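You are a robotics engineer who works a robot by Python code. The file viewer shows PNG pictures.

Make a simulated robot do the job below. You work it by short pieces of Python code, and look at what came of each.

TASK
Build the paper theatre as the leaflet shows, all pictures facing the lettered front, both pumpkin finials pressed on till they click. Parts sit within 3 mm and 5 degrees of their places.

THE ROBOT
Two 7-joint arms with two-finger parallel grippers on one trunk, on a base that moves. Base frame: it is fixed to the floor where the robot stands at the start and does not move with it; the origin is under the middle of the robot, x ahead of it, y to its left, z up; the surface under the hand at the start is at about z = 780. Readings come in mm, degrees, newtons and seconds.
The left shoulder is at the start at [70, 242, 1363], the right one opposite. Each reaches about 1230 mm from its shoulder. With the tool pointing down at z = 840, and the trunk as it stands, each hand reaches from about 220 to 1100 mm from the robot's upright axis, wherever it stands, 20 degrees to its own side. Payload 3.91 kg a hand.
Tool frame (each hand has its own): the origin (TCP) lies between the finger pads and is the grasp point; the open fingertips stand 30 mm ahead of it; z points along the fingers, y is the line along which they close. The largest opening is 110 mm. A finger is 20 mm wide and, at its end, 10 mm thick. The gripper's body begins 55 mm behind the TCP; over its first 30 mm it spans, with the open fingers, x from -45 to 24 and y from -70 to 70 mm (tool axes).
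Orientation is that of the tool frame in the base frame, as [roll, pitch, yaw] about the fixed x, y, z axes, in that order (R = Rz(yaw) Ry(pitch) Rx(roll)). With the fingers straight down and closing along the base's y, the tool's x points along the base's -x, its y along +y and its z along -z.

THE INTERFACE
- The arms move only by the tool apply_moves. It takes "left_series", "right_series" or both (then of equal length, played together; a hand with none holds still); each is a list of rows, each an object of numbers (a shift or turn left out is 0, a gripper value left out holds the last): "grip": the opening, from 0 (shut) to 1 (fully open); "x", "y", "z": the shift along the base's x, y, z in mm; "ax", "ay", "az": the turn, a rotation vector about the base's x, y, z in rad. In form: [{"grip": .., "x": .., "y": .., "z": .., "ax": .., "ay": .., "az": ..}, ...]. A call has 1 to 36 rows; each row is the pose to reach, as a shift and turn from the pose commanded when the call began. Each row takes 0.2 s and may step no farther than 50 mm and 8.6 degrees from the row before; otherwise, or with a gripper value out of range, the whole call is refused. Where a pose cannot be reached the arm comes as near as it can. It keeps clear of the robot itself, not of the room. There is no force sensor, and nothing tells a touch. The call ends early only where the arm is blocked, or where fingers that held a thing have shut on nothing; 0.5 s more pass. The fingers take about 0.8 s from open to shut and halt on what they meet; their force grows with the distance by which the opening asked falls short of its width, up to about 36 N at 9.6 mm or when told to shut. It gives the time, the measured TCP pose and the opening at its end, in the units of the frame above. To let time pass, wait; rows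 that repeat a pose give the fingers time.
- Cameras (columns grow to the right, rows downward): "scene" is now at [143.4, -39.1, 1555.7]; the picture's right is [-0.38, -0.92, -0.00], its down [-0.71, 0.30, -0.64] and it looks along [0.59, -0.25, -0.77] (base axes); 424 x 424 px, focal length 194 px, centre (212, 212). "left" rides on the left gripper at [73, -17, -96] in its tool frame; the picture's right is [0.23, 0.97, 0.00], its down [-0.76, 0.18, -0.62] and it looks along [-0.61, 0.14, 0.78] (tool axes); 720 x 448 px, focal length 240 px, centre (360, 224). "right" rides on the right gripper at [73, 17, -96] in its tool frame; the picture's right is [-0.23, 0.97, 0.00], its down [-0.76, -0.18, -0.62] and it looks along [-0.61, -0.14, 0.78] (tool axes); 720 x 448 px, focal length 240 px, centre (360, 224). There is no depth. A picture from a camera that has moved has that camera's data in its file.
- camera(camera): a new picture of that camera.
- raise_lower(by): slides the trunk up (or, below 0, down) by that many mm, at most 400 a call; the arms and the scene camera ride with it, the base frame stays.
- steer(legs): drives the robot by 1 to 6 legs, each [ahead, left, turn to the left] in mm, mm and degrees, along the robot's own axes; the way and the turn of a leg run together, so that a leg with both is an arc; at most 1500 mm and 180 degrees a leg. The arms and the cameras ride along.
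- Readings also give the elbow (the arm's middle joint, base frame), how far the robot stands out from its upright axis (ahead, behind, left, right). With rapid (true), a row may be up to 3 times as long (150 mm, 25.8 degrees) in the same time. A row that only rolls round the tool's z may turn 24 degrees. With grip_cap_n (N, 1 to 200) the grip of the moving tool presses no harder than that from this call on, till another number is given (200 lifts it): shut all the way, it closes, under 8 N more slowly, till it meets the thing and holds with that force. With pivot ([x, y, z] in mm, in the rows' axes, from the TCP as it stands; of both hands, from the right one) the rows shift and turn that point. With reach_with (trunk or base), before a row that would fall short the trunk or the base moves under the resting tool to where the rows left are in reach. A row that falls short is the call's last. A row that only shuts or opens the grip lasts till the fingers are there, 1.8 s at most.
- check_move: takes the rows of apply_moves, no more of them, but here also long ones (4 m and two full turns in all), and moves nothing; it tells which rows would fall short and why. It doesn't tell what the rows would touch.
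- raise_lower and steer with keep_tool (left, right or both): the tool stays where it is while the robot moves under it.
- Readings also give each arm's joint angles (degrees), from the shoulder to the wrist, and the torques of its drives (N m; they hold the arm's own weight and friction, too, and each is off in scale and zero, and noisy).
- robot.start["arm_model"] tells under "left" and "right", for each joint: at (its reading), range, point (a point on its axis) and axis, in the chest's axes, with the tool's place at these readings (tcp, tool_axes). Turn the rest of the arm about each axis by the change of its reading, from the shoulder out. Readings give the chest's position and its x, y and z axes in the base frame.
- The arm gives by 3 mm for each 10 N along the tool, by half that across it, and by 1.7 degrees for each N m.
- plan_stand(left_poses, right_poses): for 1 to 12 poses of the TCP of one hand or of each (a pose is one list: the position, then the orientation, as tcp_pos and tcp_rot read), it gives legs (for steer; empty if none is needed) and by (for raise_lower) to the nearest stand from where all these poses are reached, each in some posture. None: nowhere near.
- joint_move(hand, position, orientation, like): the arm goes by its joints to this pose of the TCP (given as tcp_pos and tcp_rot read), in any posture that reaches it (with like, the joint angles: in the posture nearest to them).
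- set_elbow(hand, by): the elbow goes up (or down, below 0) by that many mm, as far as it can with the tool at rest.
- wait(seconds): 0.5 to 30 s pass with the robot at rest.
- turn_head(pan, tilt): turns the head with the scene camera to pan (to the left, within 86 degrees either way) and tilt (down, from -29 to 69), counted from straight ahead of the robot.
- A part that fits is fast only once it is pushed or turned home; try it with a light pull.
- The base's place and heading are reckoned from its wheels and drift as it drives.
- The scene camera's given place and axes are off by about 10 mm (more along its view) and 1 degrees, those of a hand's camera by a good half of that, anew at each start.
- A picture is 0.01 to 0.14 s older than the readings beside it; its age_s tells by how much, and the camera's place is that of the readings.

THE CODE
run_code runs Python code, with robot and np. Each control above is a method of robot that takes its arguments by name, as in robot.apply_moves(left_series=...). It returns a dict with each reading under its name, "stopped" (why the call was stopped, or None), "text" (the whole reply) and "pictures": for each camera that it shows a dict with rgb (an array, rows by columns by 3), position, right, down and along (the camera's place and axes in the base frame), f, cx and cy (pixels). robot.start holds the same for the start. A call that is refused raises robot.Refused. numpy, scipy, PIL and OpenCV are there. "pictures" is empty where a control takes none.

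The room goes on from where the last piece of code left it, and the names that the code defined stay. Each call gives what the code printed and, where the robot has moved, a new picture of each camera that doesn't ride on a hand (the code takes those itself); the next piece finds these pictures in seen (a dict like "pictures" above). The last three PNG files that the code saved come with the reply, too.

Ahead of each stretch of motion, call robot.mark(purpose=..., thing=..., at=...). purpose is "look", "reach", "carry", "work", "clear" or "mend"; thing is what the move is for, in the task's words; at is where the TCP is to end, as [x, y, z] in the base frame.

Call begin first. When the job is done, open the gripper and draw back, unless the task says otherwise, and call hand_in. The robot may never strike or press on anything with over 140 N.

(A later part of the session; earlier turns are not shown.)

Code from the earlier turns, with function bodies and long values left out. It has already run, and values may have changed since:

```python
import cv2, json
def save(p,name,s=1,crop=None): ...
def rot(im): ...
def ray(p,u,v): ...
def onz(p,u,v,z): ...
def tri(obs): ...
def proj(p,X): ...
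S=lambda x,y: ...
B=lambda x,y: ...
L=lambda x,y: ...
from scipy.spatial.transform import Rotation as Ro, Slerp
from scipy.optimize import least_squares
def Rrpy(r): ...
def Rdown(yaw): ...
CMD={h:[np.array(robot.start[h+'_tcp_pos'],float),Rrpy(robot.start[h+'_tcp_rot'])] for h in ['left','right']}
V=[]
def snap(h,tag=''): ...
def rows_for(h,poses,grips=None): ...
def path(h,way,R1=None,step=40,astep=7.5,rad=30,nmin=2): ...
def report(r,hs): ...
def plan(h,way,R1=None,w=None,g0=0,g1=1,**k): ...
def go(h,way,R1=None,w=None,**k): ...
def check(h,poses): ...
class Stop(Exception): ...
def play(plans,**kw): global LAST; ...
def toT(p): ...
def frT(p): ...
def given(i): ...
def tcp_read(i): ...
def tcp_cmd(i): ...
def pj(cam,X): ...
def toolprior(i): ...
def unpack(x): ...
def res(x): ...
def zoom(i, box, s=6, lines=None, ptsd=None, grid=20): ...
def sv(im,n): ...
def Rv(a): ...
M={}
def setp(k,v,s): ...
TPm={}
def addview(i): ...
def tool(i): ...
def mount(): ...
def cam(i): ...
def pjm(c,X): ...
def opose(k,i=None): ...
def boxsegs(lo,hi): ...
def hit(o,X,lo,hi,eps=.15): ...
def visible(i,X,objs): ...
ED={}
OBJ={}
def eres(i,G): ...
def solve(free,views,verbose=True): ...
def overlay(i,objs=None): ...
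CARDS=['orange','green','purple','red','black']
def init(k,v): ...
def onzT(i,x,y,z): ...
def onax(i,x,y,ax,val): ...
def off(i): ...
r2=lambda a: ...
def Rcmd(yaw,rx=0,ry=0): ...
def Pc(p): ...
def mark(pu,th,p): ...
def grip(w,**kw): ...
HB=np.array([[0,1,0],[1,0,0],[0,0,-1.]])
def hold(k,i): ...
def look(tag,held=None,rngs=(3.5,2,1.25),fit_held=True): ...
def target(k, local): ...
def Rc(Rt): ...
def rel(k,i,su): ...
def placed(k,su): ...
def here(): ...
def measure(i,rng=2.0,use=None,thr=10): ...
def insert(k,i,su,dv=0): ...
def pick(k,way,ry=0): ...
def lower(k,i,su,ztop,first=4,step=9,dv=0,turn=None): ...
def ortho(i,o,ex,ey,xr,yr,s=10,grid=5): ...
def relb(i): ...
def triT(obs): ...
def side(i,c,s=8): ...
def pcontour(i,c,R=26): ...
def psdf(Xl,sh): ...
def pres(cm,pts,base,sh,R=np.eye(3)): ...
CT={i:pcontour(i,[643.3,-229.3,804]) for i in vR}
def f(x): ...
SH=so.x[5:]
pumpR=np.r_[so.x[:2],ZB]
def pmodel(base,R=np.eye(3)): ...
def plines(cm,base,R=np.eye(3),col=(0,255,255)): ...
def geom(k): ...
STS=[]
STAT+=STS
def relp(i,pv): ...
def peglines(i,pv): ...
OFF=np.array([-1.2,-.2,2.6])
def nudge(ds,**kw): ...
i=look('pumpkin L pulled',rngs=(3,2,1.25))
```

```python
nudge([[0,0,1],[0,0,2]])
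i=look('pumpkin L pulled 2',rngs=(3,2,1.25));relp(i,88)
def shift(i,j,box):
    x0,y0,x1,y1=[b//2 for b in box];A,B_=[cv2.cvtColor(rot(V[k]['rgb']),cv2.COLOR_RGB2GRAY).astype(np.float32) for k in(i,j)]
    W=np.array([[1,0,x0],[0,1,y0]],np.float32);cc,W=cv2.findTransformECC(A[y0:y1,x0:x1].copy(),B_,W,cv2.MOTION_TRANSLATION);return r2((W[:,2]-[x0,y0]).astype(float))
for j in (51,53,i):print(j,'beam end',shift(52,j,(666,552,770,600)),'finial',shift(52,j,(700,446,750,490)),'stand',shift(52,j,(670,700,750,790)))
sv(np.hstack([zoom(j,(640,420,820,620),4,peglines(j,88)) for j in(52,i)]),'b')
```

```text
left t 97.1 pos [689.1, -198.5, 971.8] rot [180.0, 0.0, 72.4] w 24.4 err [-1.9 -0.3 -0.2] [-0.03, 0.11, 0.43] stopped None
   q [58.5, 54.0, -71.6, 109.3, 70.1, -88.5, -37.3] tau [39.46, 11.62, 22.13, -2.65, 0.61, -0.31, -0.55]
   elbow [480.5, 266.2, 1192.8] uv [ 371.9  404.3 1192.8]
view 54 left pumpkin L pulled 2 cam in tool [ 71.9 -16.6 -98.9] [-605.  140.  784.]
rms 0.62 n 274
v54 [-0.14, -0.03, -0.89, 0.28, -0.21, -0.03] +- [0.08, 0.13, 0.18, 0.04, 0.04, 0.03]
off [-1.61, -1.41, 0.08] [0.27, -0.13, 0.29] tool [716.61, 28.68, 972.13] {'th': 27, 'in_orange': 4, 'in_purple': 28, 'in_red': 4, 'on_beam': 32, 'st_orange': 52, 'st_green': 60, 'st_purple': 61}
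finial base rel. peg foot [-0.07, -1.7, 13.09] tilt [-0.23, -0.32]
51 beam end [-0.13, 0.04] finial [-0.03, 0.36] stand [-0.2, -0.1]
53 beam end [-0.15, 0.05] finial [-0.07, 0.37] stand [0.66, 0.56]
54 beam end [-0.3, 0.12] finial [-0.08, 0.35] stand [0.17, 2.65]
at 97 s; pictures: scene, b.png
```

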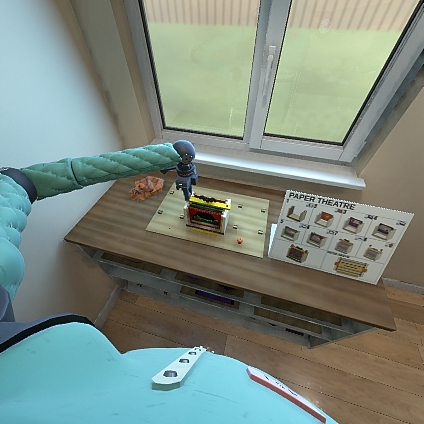

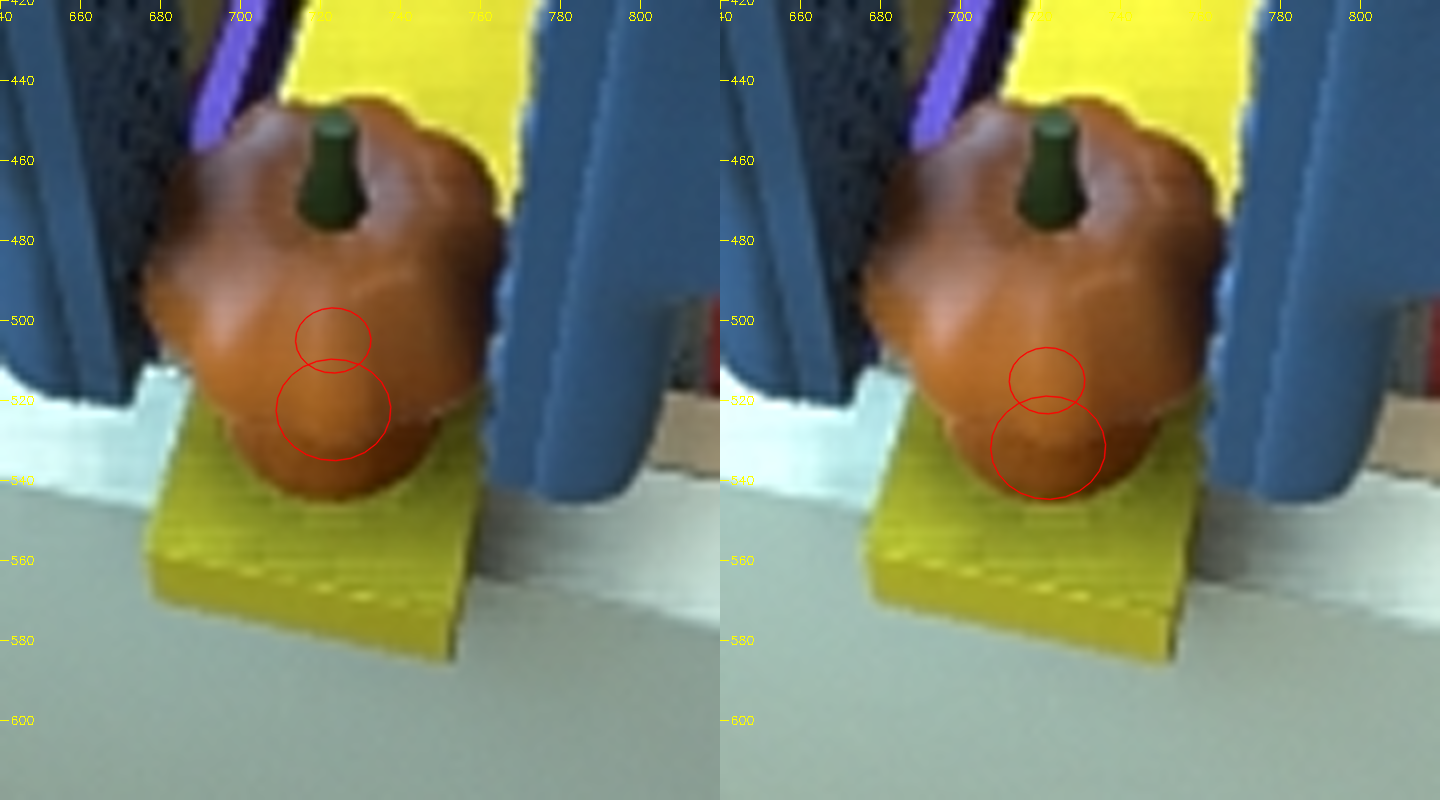

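```python
nudge([[0,0.3,-2],[0,0.6,-4.2]])
mark('clear','left pumpkin finial',here()+[0,0,50])
grip(42)
GRP=['th','on_beam']+['in_'+k for k in CARDS]
_opose0=opose
setp('grp',[0]*6,[3,3,.05,.02,.02,1.5])
def opose(k,i=None):
    p,R=_opose0(k,i)
    if k in GRP:
        G=Rv(M['grp'][3:]);c=M['th'][:3];return c+G@(p-c)+M['grp'][:3],G@R
    return p,R
def look2(tag,rngs=(3,2,1.25)):
    i=snap('left',tag);addview(i);OBJ[i]=list(STAT)
    cp,cR=tcp_cmd(i)
    if np.linalg.norm(cp+OFF-TPm[i][0])<3.5: M['v%d'%i][:3]=.6*(cp+OFF-TPm[i][0])
    for rg in rngs:measure(i,rg);solve(['v%d'%i,'grp'],[i],rg==rngs[-1])
    print('off',r2(off(i)[0]),r2(off(i)[1]),'tool',r2(tool(i)[0]),{k:len(e) for k,e in ED[i].items()});return i
i=look2('pumpkin L released');relp(i,88)
sv(zoom(i,(400,280,1020,800),2.2,overlay(i)),'a')
tp,tR=opose('th');sv(zoom(i,(580,400,880,620),4,plines(cam(i),tp+tR@[0,88,10])),'b')
```

```text
left t 97.8 pos [689.6, -195.7, 969.2] rot [179.9, 0.0, 72.3] w 24.4 err [-1.6  1.9  1.4] [-0.06, 0.01, 0.33] stopped None
   q [58.3, 54.1, -71.6, 109.1, 70.0, -88.1, -37.5] tau [37.8, 10.83, 19.08, -0.5, 1.03, 0.07, -0.68]
   elbow [479.5, 269.1, 1192.9] uv [ 370.   406.7 1192.9]
left t 98.6 pos [690.0, -196.8, 970.6] rot [-180.0, -0.1, 71.9] w 42.3 err [-1.2  0.8  2.8] [0.07, 0.08, -0.07] stopped None
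   q [58.3, 54.0, -71.6, 109.1, 70.1, -88.2, -37.9] tau [36.87, 12.06, 19.95, -3.66, 0.88, -0.02, -0.66]
   elbow [479.2, 265.3, 1194.6] uv [ 371.   403.  1194.6]
view 55 left pumpkin L released cam in tool [ 70.9 -16.8 -99.1] [-609.  140.  781.]
rms 0.56 n 429
v55 [0.46, -0.7, -1.02, 0.05, 0.01, -0.03] +- [0.18, 0.2, 0.14, 0.06, 0.05, 0.04]
grp [0.35, 0.33, 0.0, -0.0, -0.0, -0.11] +- [0.16, 0.16, 0.05, 0.02, 0.02, 0.06]
off [-0.85, -1.49, 3.19] [0.02, 0.13, -0.19] tool [717.38, 29.2, 971.03] {'th': 76, 'in_orange': 21, 'in_purple': 43, 'in_green': 41, 'in_red': 4, 'on_beam': 70, 'st_orange': 52, 'st_green': 60, 'st_purple': 50}
finial base rel. peg foot [0.01, -1.68, 11.99] tilt [0.03, -0.08]
at 99 s; pictures: scene, a.png, b.png
```

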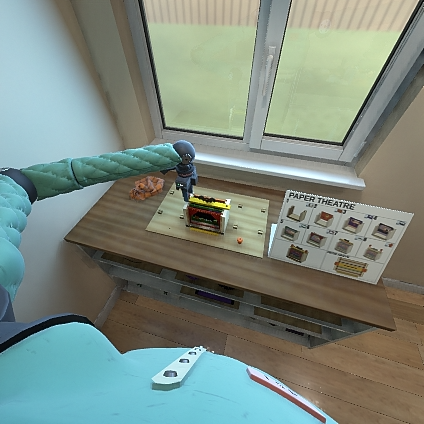

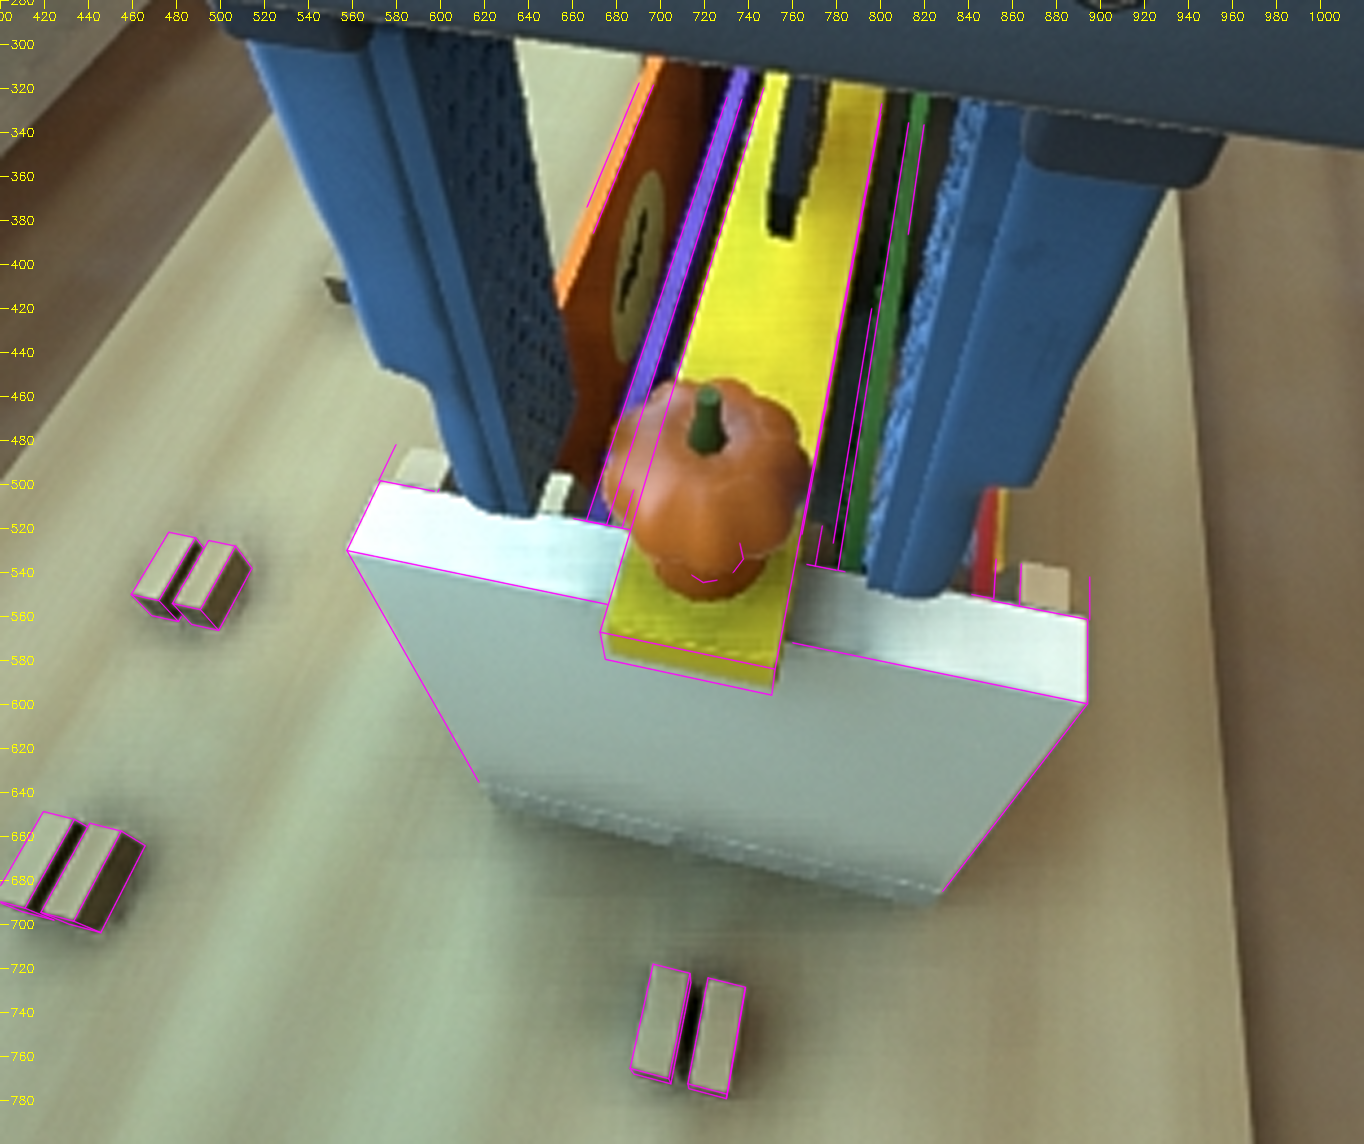

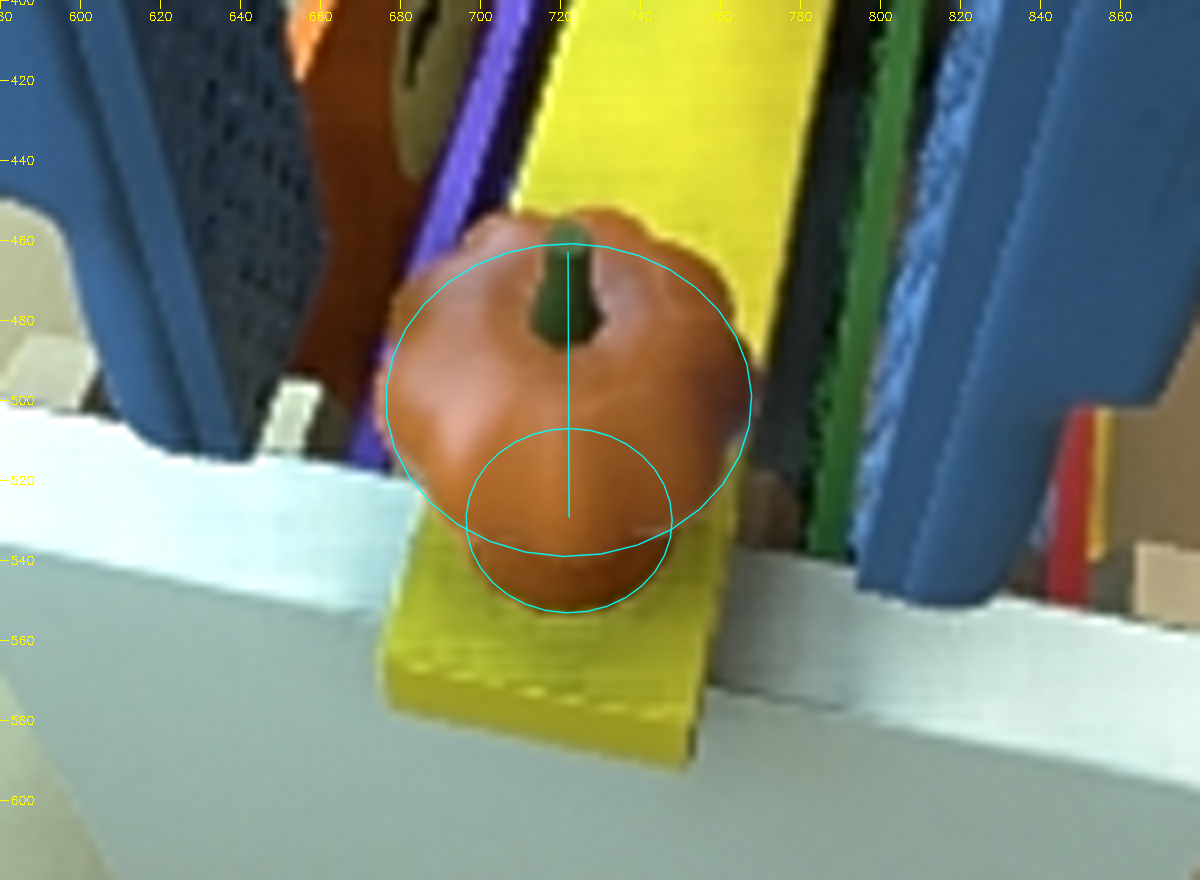

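```python
OFF=np.array([-2.0,-.9,2.4]);OFFR=np.array([0,0.1,0.1])
g=pumpR+[0,0,38.5];p0=here()
mark('reach','right pumpkin finial',g)
go('left',[Pc([p0[0],p0[1],1028]),Pc([g[0],g[1],1015]),Pc(g+[0,0,50])],Rcmd(22),w=44,step=34,rad=28)
i=look('above pumpkin R',rngs=(3,1.5,1.25));print(tool(i)[0]-g)
def pfit(i,b):
    CT[i]=pcontour(i,b+[0,0,15],22)
    s_=least_squares(lambda x:pres(cam(i),CT[i],b+np.r_[x,0],SH),[0.1,0.1],loss='soft_l1',f_scale=.4,diff_step=1e-2);q=b+np.r_[s_.x,0];print('finial',r2(s_.x),'rel tool',r2(q-tool(i)[0]));return q
q=pfit(i,pumpR)
sv(zoom(i,(0,200,1200,896),1.3,overlay(i)+plines(cam(i),q)),'a')
j=snap('scene');save(V[j],'b.png',10,(170,150,290,260))
```

```text
left t 102.1 pos [538.0, -420.2, 875.8] rot [179.7, -0.1, 93.4] w 42.3 err [-2.4  0.3  1.3] [0.15, -0.2, -0.1] stopped None
   q [52.9, 32.0, -78.7, 109.0, 57.0, -91.0, 4.8] tau [37.84, 0.91, 17.84, 0.75, 0.48, -0.1, -0.58]
   elbow [512.0, 83.9, 1081.5] uv [ 459.3  241.2 1081.5]
view 56 left above pumpkin R cam in tool [ 72.1 -17.1 -96.1] [-607.  140.  782.]
rms 0.7 n 250
v56 [-0.75, 0.3, -0.52, -0.22, -0.11, -0.04] +- [0.12, 0.05, 0.13, 0.03, 0.04, 0.03]
off [-2.98, -0.61, 0.66] [-0.06, -0.2, -0.17] tool [642.53, -229.05, 875.16] {'th': 52, 'in_red': 3, 'on_beam': 27, 'st_red': 58, 'st_black': 104}
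[-1.   0.3 48.3]
finial [0.24, -0.11] rel tool [1.23, -0.4, -86.76]
at 102 s; pictures: scene, a.png, b.png
```

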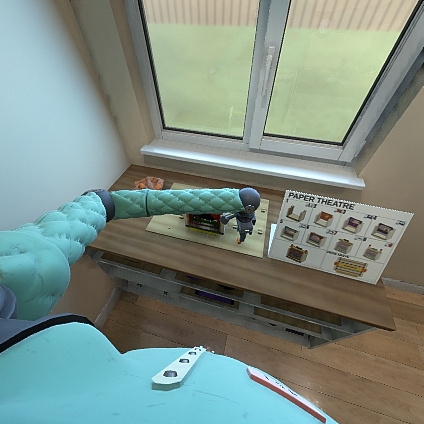

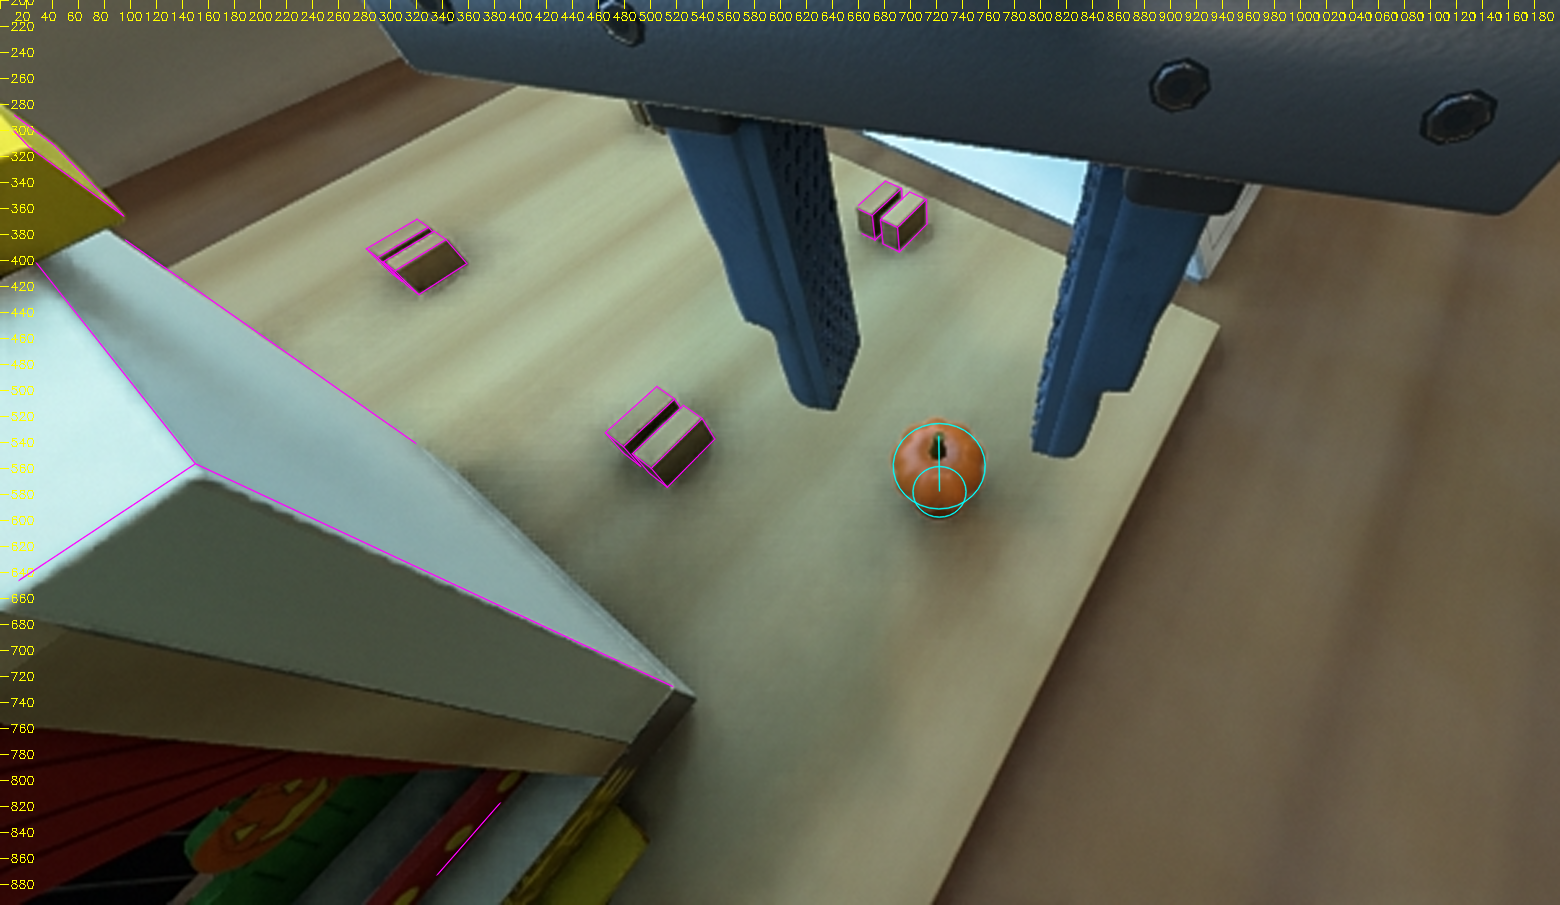

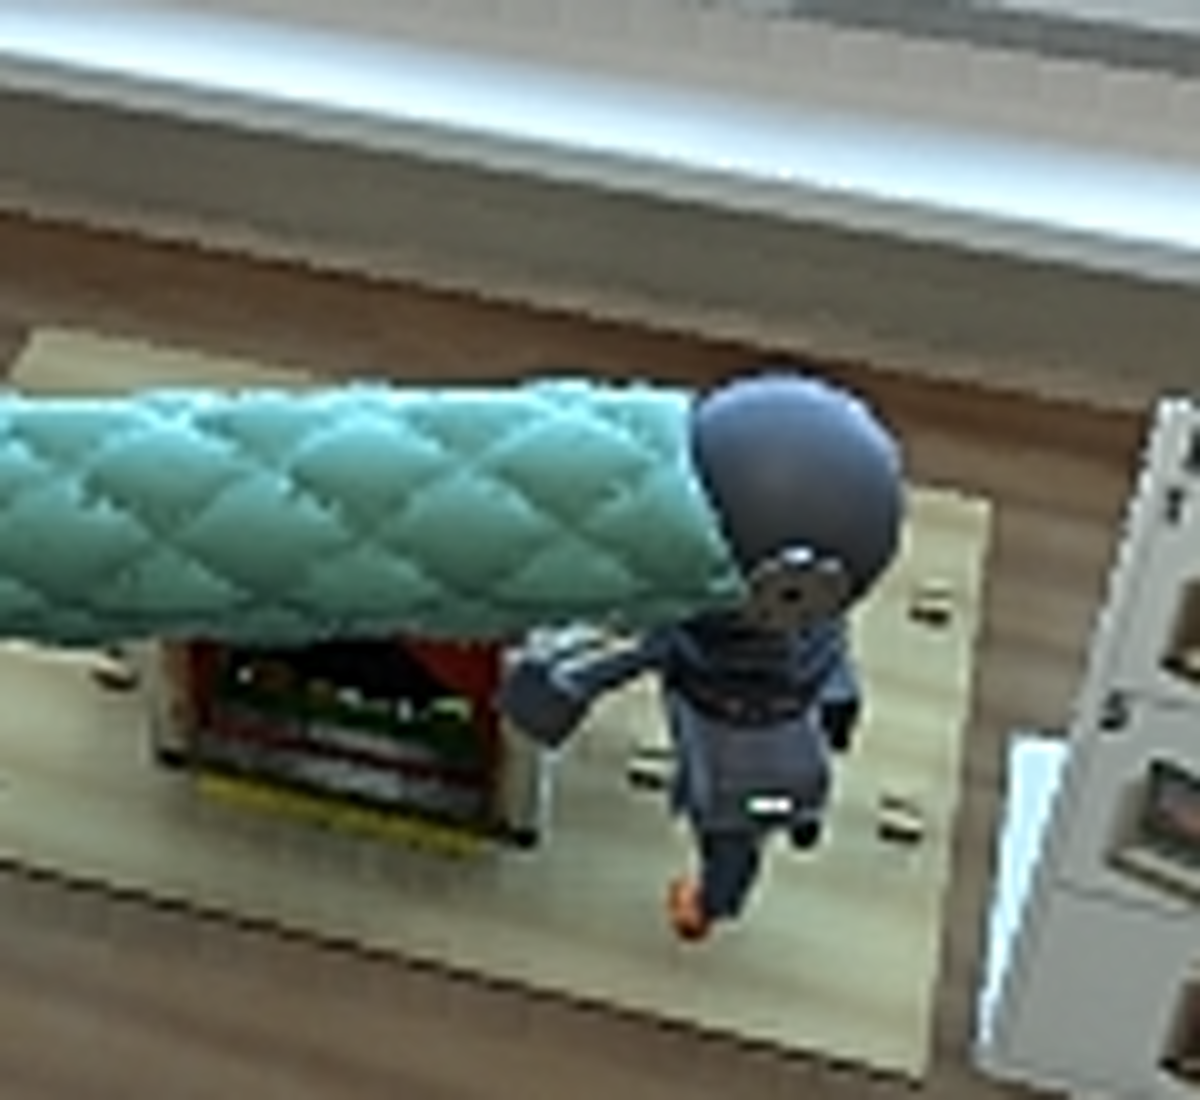

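```python
go('left',[CMD['left'][0]+frT([1,-.3,-49])],step=17)
def look3(tag):
    i=snap('left',tag);addview(i);OBJ[i]=list(STAT)
    for rg in (3.5,2,1.25):measure(i,rg,use=STS);solve(['v%d'%i],[i],rg==1.25)
    print('off',r2(off(i)[0]),r2(off(i)[1]),'tool',r2(tool(i)[0]));return i
i=look3('at pumpkin R');q=pfit(i,pumpR);e=q-tool(i)[0]
sv(zoom(i,(0,200,1200,896),1.3,overlay(i)+plines(cam(i),q)),'a')
if abs(e[0])>2 or abs(e[1])>2.5: raise Stop('off')
grip(0,grip_cap_n=34)
j=look3('pumpkin R gripped')
B=tool(i)[1]@HB;hp=B.T@e;print(r2(hp),r2(Ro.from_matrix(B.T).as_rotvec(degrees=True)))
M['h_pump']=np.array([-.15,hp[1],hp[2],0,0,0])
sv(np.hstack([zoom(k,(640,420,820,580),4,plines(cam(k),*opose('h_pump',k))) for k in(49,j)]),'b')
```

```text
left t 103.2 pos [541.3, -420.1, 827.9] rot [179.7, -0.2, 93.3] w 42.3 err [0.  1.  2.4] [0.25, -0.19, -0.2] stopped None
   q [50.5, 31.3, -80.0, 105.5, 54.3, -87.7, 3.2] tau [37.05, 4.31, 18.14, 3.0, 0.55, -0.19, -0.51]
   elbow [499.7, 84.3, 1067.6] uv [ 447.5  237.7 1067.6]
view 58 left at pumpkin R cam in tool [ 72.  -19.3 -96.8] [-608.  142.  781.]
rms 0.53 n 144
v58 [-1.75, -0.11, -0.74, 0.02, -0.07, 0.06] +- [0.23, 0.12, 0.29, 0.07, 0.05, 0.04]
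off [-2.78, -0.09, 1.94] [0.26, -0.19, -0.17] tool [643.74, -228.82, 827.45]
finial [-0.63, 0.63] rel tool [-0.86, 0.12, -39.04]
left t 103.9 pos [541.3, -420.3, 828.0] rot [179.8, 0.0, 93.3] w 24.1 err [0.  0.8 2.5] [0.04, -0.1, -0.2] stopped None
   q [50.5, 31.3, -79.9, 105.5, 54.3, -87.6, 3.1] tau [38.35, 3.91, 18.4, 2.44, 0.66, -0.2, -0.38]
   elbow [499.7, 84.3, 1067.6] uv [ 447.5  237.7 1067.6]
view 59 left pumpkin R gripped cam in tool [ 71.9 -19.9 -97.3] [-607.  144.  782.]
rms 0.57 n 146
v59 [-1.62, -0.01, -0.67, 0.0, -0.06, 0.04] +- [0.26, 0.13, 0.34, 0.08, 0.06, 0.04]
off [-2.74, -0.22, 2.33] [0.08, -0.19, -0.16] tool [643.77, -228.96, 827.84]
[-1.0, 0.34, -39.04] [-0.2, 0.34, -21.73]
at 104 s; pictures: scene, a.png, b.png
```

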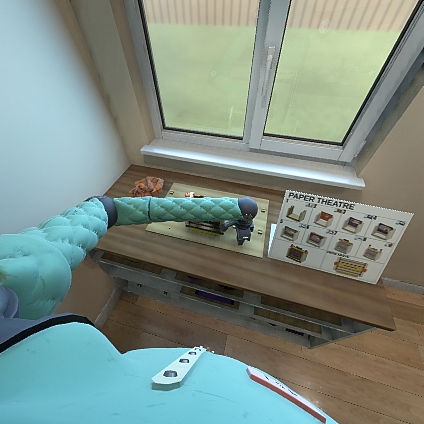

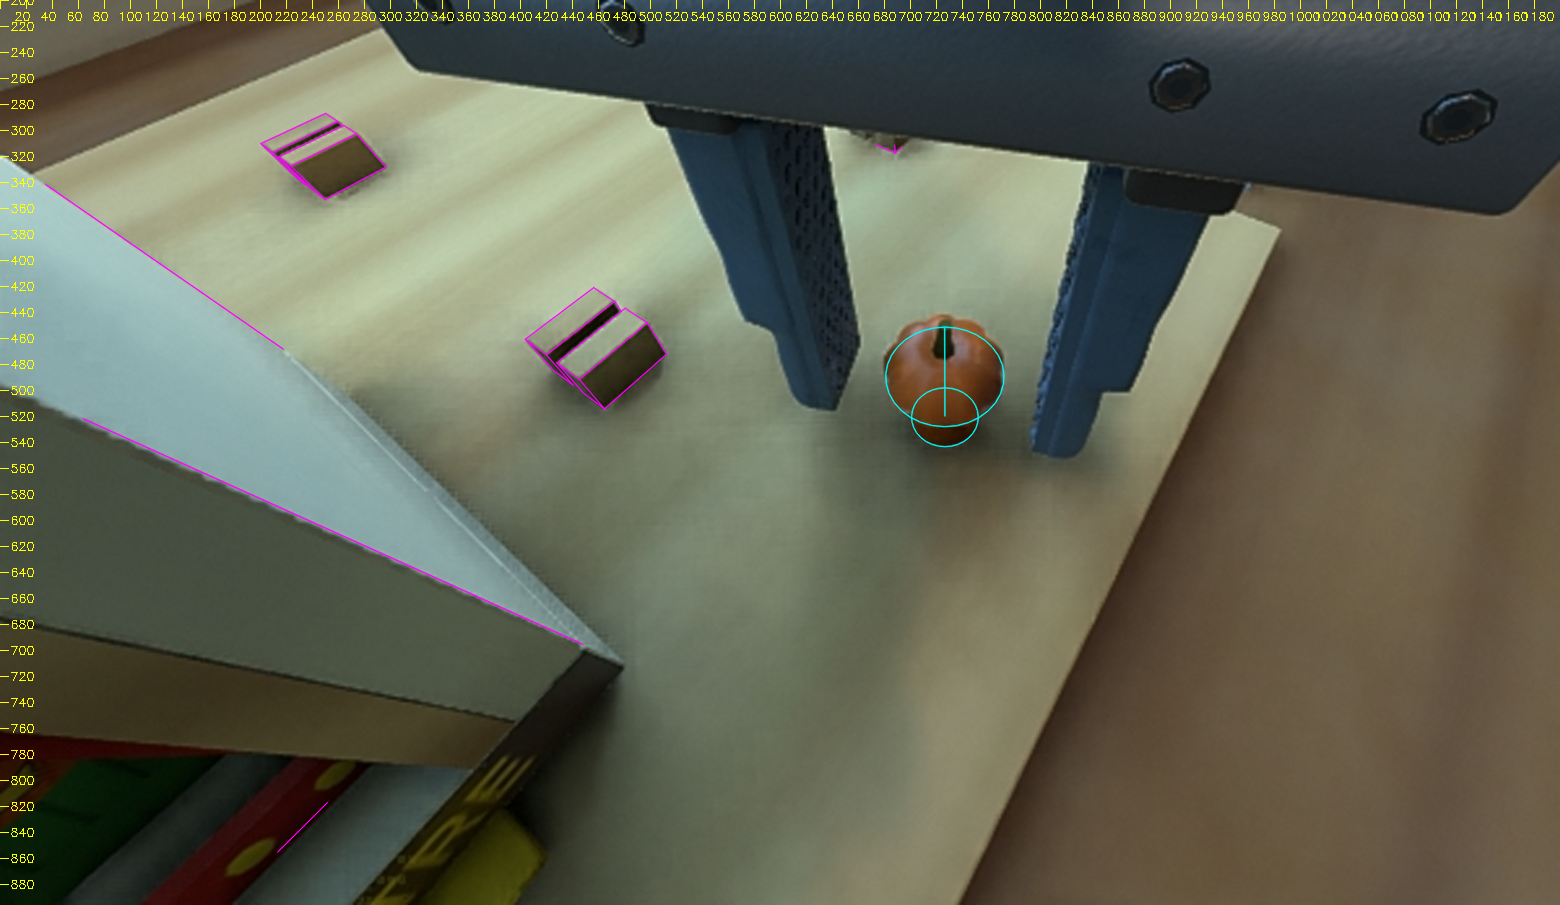

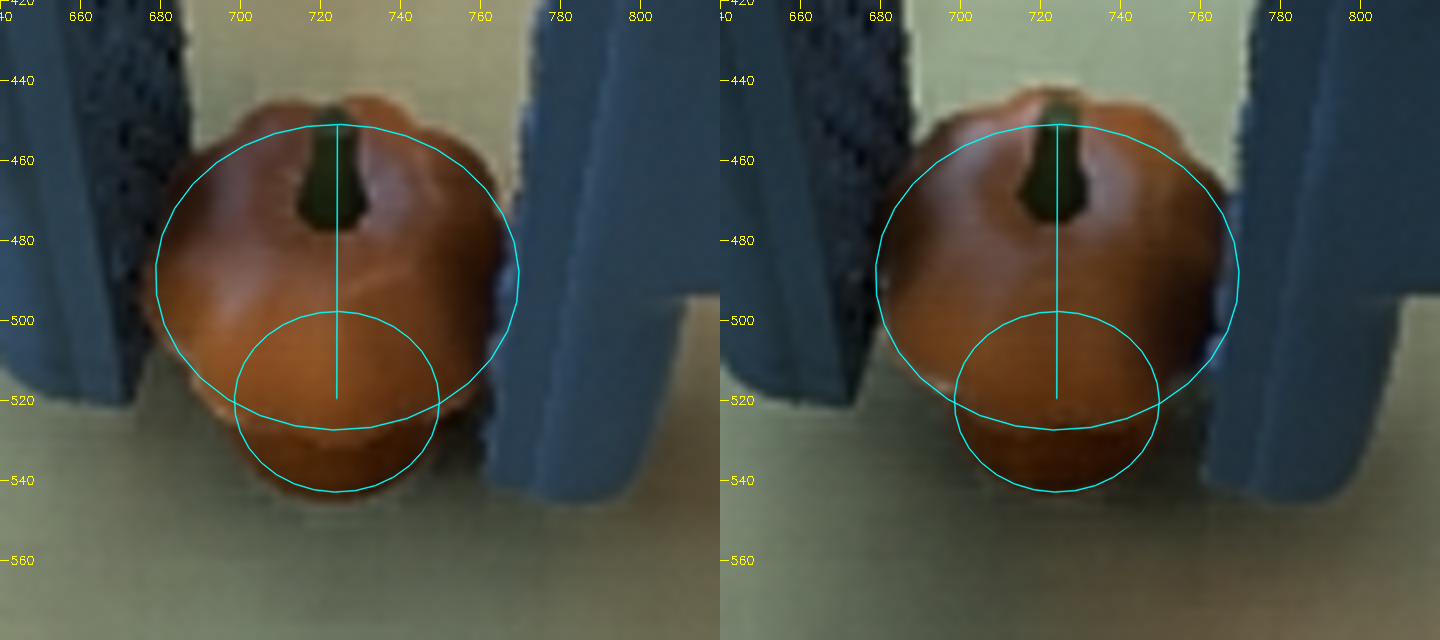

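```python
M['h_pump']=np.array([.1,-.35,-40.3,0,0,-21.3])
p0=tool(59)[0];OFF=np.array([-1.8,-.3,2.4]);OFFR=np.array([0,0,0.])
tp,tR=target('pump',[0,-88,28])
mark('carry','right pumpkin finial onto the right peg',tp-[0,0,18])
go('left',[Pc([p0[0],p0[1],1015]),Pc([tp[0],tp[1],1015]),Pc(tp)],Rc(tR),step=32,rad=35)
i=look2('pumpkin R above peg',rngs=(3.5,2.5,1.5,1.25));relp(i,-88)
sv(zoom(i,(300,280,1100,896),1.9,overlay(i)),'a');sv(zoom(i,(580,400,880,620),4,plines(cam(i),*opose('h_pump',i))+peglines(i,-88)),'b')
```

```text
left t 106.6 pos [637.2, -362.1, 989.1] rot [179.9, -0.1, 93.3] w 24.1 err [-0.7  0.8  2.4] [0.09, -0.1, 0.04] stopped None
   q [59.8, 38.4, -71.9, 108.3, 66.9, -95.3, -3.8] tau [41.76, 3.58, 21.0, -2.16, 0.69, -0.04, -0.6]
   elbow [534.2, 128.0, 1148.0] uv [ 466.5  290.1 1148. ]
view 60 left pumpkin R above peg cam in tool [ 72.7 -17.4 -97.4] [-607.  142.  782.]
rms 0.52 n 499
v60 [-0.39, -0.62, -0.43, -0.03, -0.04, -0.04] +- [0.2, 0.28, 0.14, 0.05, 0.04, 0.04]
grp [0.17, 0.74, 0.0, 0.0, 0.0, -0.09] +- [0.14, 0.23, 0.05, 0.02, 0.02, 0.06]
off [-1.33, -0.27, 2.52] [0.06, -0.09, 0.02] tool [718.54, -143.26, 989.24] {'th': 85, 'in_orange': 47, 'in_purple': 30, 'in_black': 17, 'in_green': 49, 'in_red': 29, 'on_beam': 49, 'st_green': 28, 'st_purple': 114, 'st_red': 38, 'st_black': 1}
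finial base rel. peg foot [0.67, -0.34, 28.13] tilt [-0.09, -0.06]
at 107 s; pictures: scene, a.png, b.png
```

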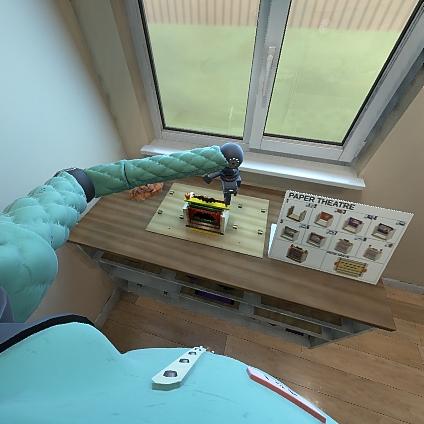

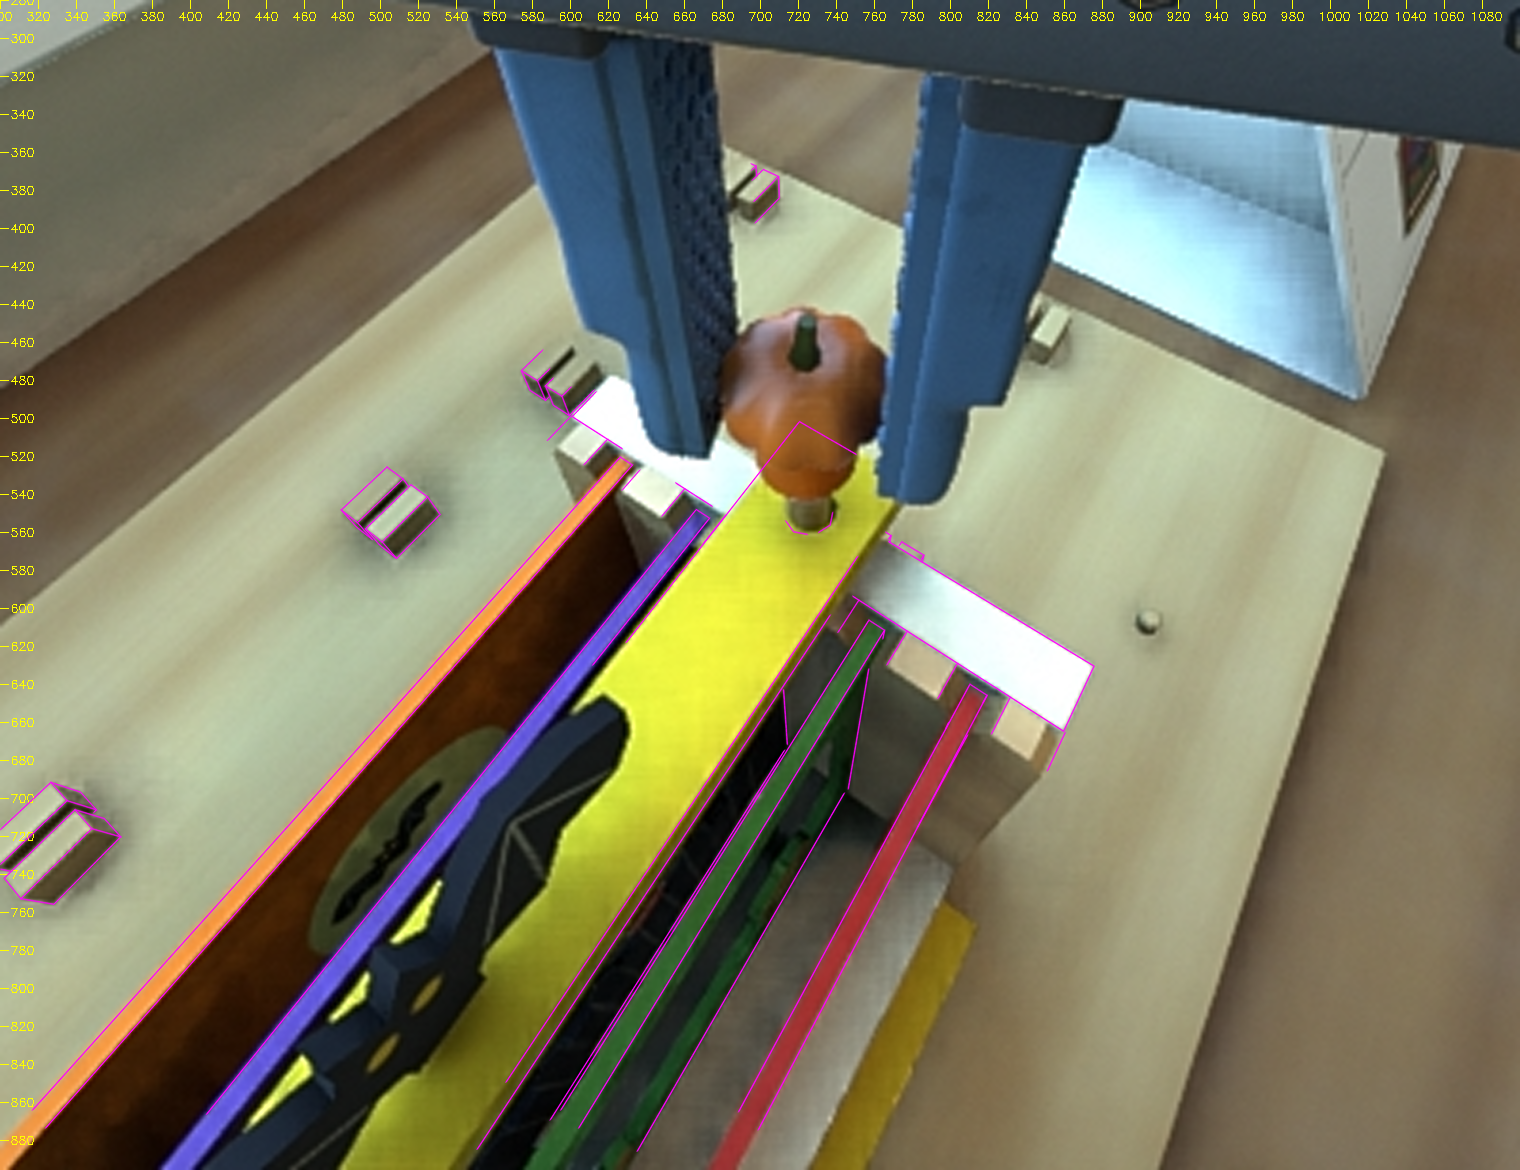

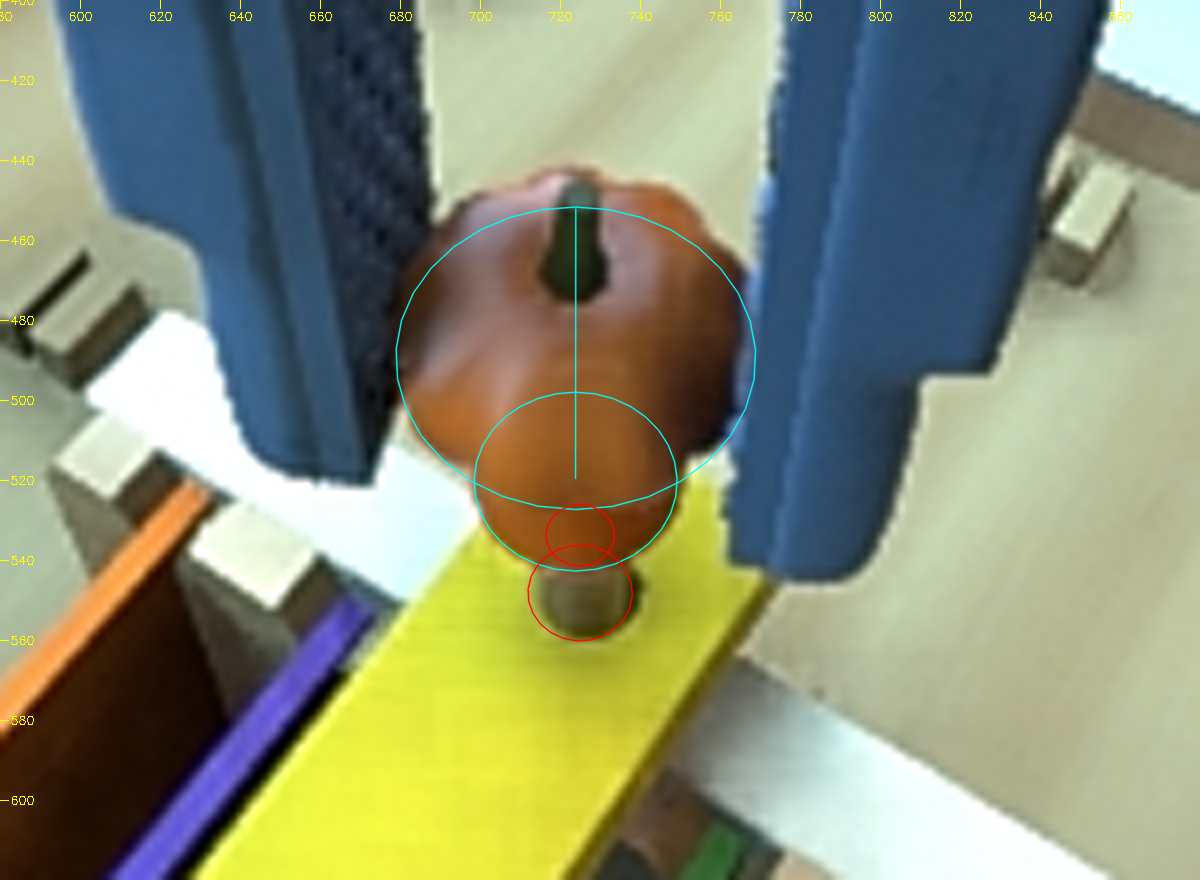

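```python
d=np.array([-.85,.2,0])
nudge([d+[0,0,-z] for z in(3,7,10,13,16,18.6)])
i=look2('pumpkin R on peg',rngs=(2.5,1.5,1.25));e=relp(i,-88);sh=shift(60,i,(700,446,750,490));print(sh);a=i
sv(zoom(i,(580,400,880,620),4,plines(cam(i),*opose('h_pump',i))+peglines(i,-88)),'a')
if e[2]>13.5 or max(map(abs,sh))>1: raise Stop('not on peg')
mark('work','press the right pumpkin finial till it clicks',tool(i)[0]-[0,0,1])
nudge([[0,0,-2.5],[0,0,-5],[0,0,-7],[0,0,-8.5]])
i=look2('pumpkin R pressed',rngs=(2.5,1.5,1.25));relp(i,-88);b=i
print('bat',shift(a,b,(520,600,660,800)),'finial',shift(a,b,(700,446,750,490)))
sv(np.hstack([zoom(j,(640,420,820,620),4,peglines(j,-88)) for j in(a,b)]),'b')
```

```text
left t 107.9 pos [635.5, -361.8, 972.0] rot [179.9, 0.0, 93.3] w 24.1 err [-1.7  0.6  3.9] [-0.0, -0.1, 0.04] stopped None
   q [58.8, 38.3, -72.4, 107.7, 65.8, -94.1, -4.2] tau [37.57, 6.47, 15.27, -2.13, 0.74, -0.46, -0.59]
   elbow [531.7, 135.5, 1145.3] uv [ 461.7  296.4 1145.3]
view 61 left pumpkin R on peg cam in tool [ 72.4 -18.  -95.9] [-607.  140.  782.]
rms 0.51 n 450
v61 [0.62, 0.51, 0.52, 0.0, -0.03, -0.04] +- [0.19, 0.26, 0.12, 0.05, 0.04, 0.04]
grp [0.09, 1.06, 0.01, 0.0, -0.0, -0.06] +- [0.14, 0.23, 0.05, 0.02, 0.02, 0.06]
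off [-1.49, 0.11, 4.2] [0.01, -0.08, -0.03] tool [717.53, -142.68, 972.32] {'th': 69, 'in_orange': 49, 'in_purple': 12, 'in_green': 48, 'in_red': 53, 'on_beam': 32, 'st_green': 27, 'st_purple': 112, 'st_red': 36}
finial base rel. peg foot [-0.31, -0.12, 11.21] tilt [-0.08, -0.0]
[-0.05, 0.27]
left t 108.8 pos [637.1, -362.4, 970.4] rot [179.8, 0.1, 93.3] w 24.1 err [-0.1  0.  10.8] [-0.1, -0.21, 0.04] stopped None
   q [58.7, 38.3, -72.4, 107.4, 65.6, -93.9, -4.5] tau [28.77, 6.2, 9.19, -3.49, 0.71, -0.34, -0.57]
   elbow [529.1, 133.2, 1146.0] uv [ 460.   293.4 1146. ]
view 62 left pumpkin R pressed cam in tool [ 71.7 -18.5 -97.9] [-608.  140.  782.]
rms 0.53 n 445
v62 [-0.67, 0.89, -0.28, -0.02, -0.05, -0.03] +- [0.19, 0.27, 0.12, 0.05, 0.04, 0.04]
grp [0.15, 0.82, 0.01, 0.0, -0.0, -0.1] +- [0.14, 0.23, 0.05, 0.02, 0.02, 0.06]
off [-1.17, -0.02, 11.33] [-0.09, -0.26, -0.06] tool [717.85, -142.8, 970.95] {'th': 68, 'in_orange': 49, 'in_purple': 11, 'in_green': 47, 'in_red': 54, 'on_beam': 34, 'st_green': 22, 'st_purple': 113, 'st_red': 35}
finial base rel. peg foot [0.13, -0.07, 9.83] tilt [-0.26, 0.1]
bat [0.15, -0.46] finial [-0.05, 0.25]
at 109 s; pictures: scene, a.png, b.png
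```

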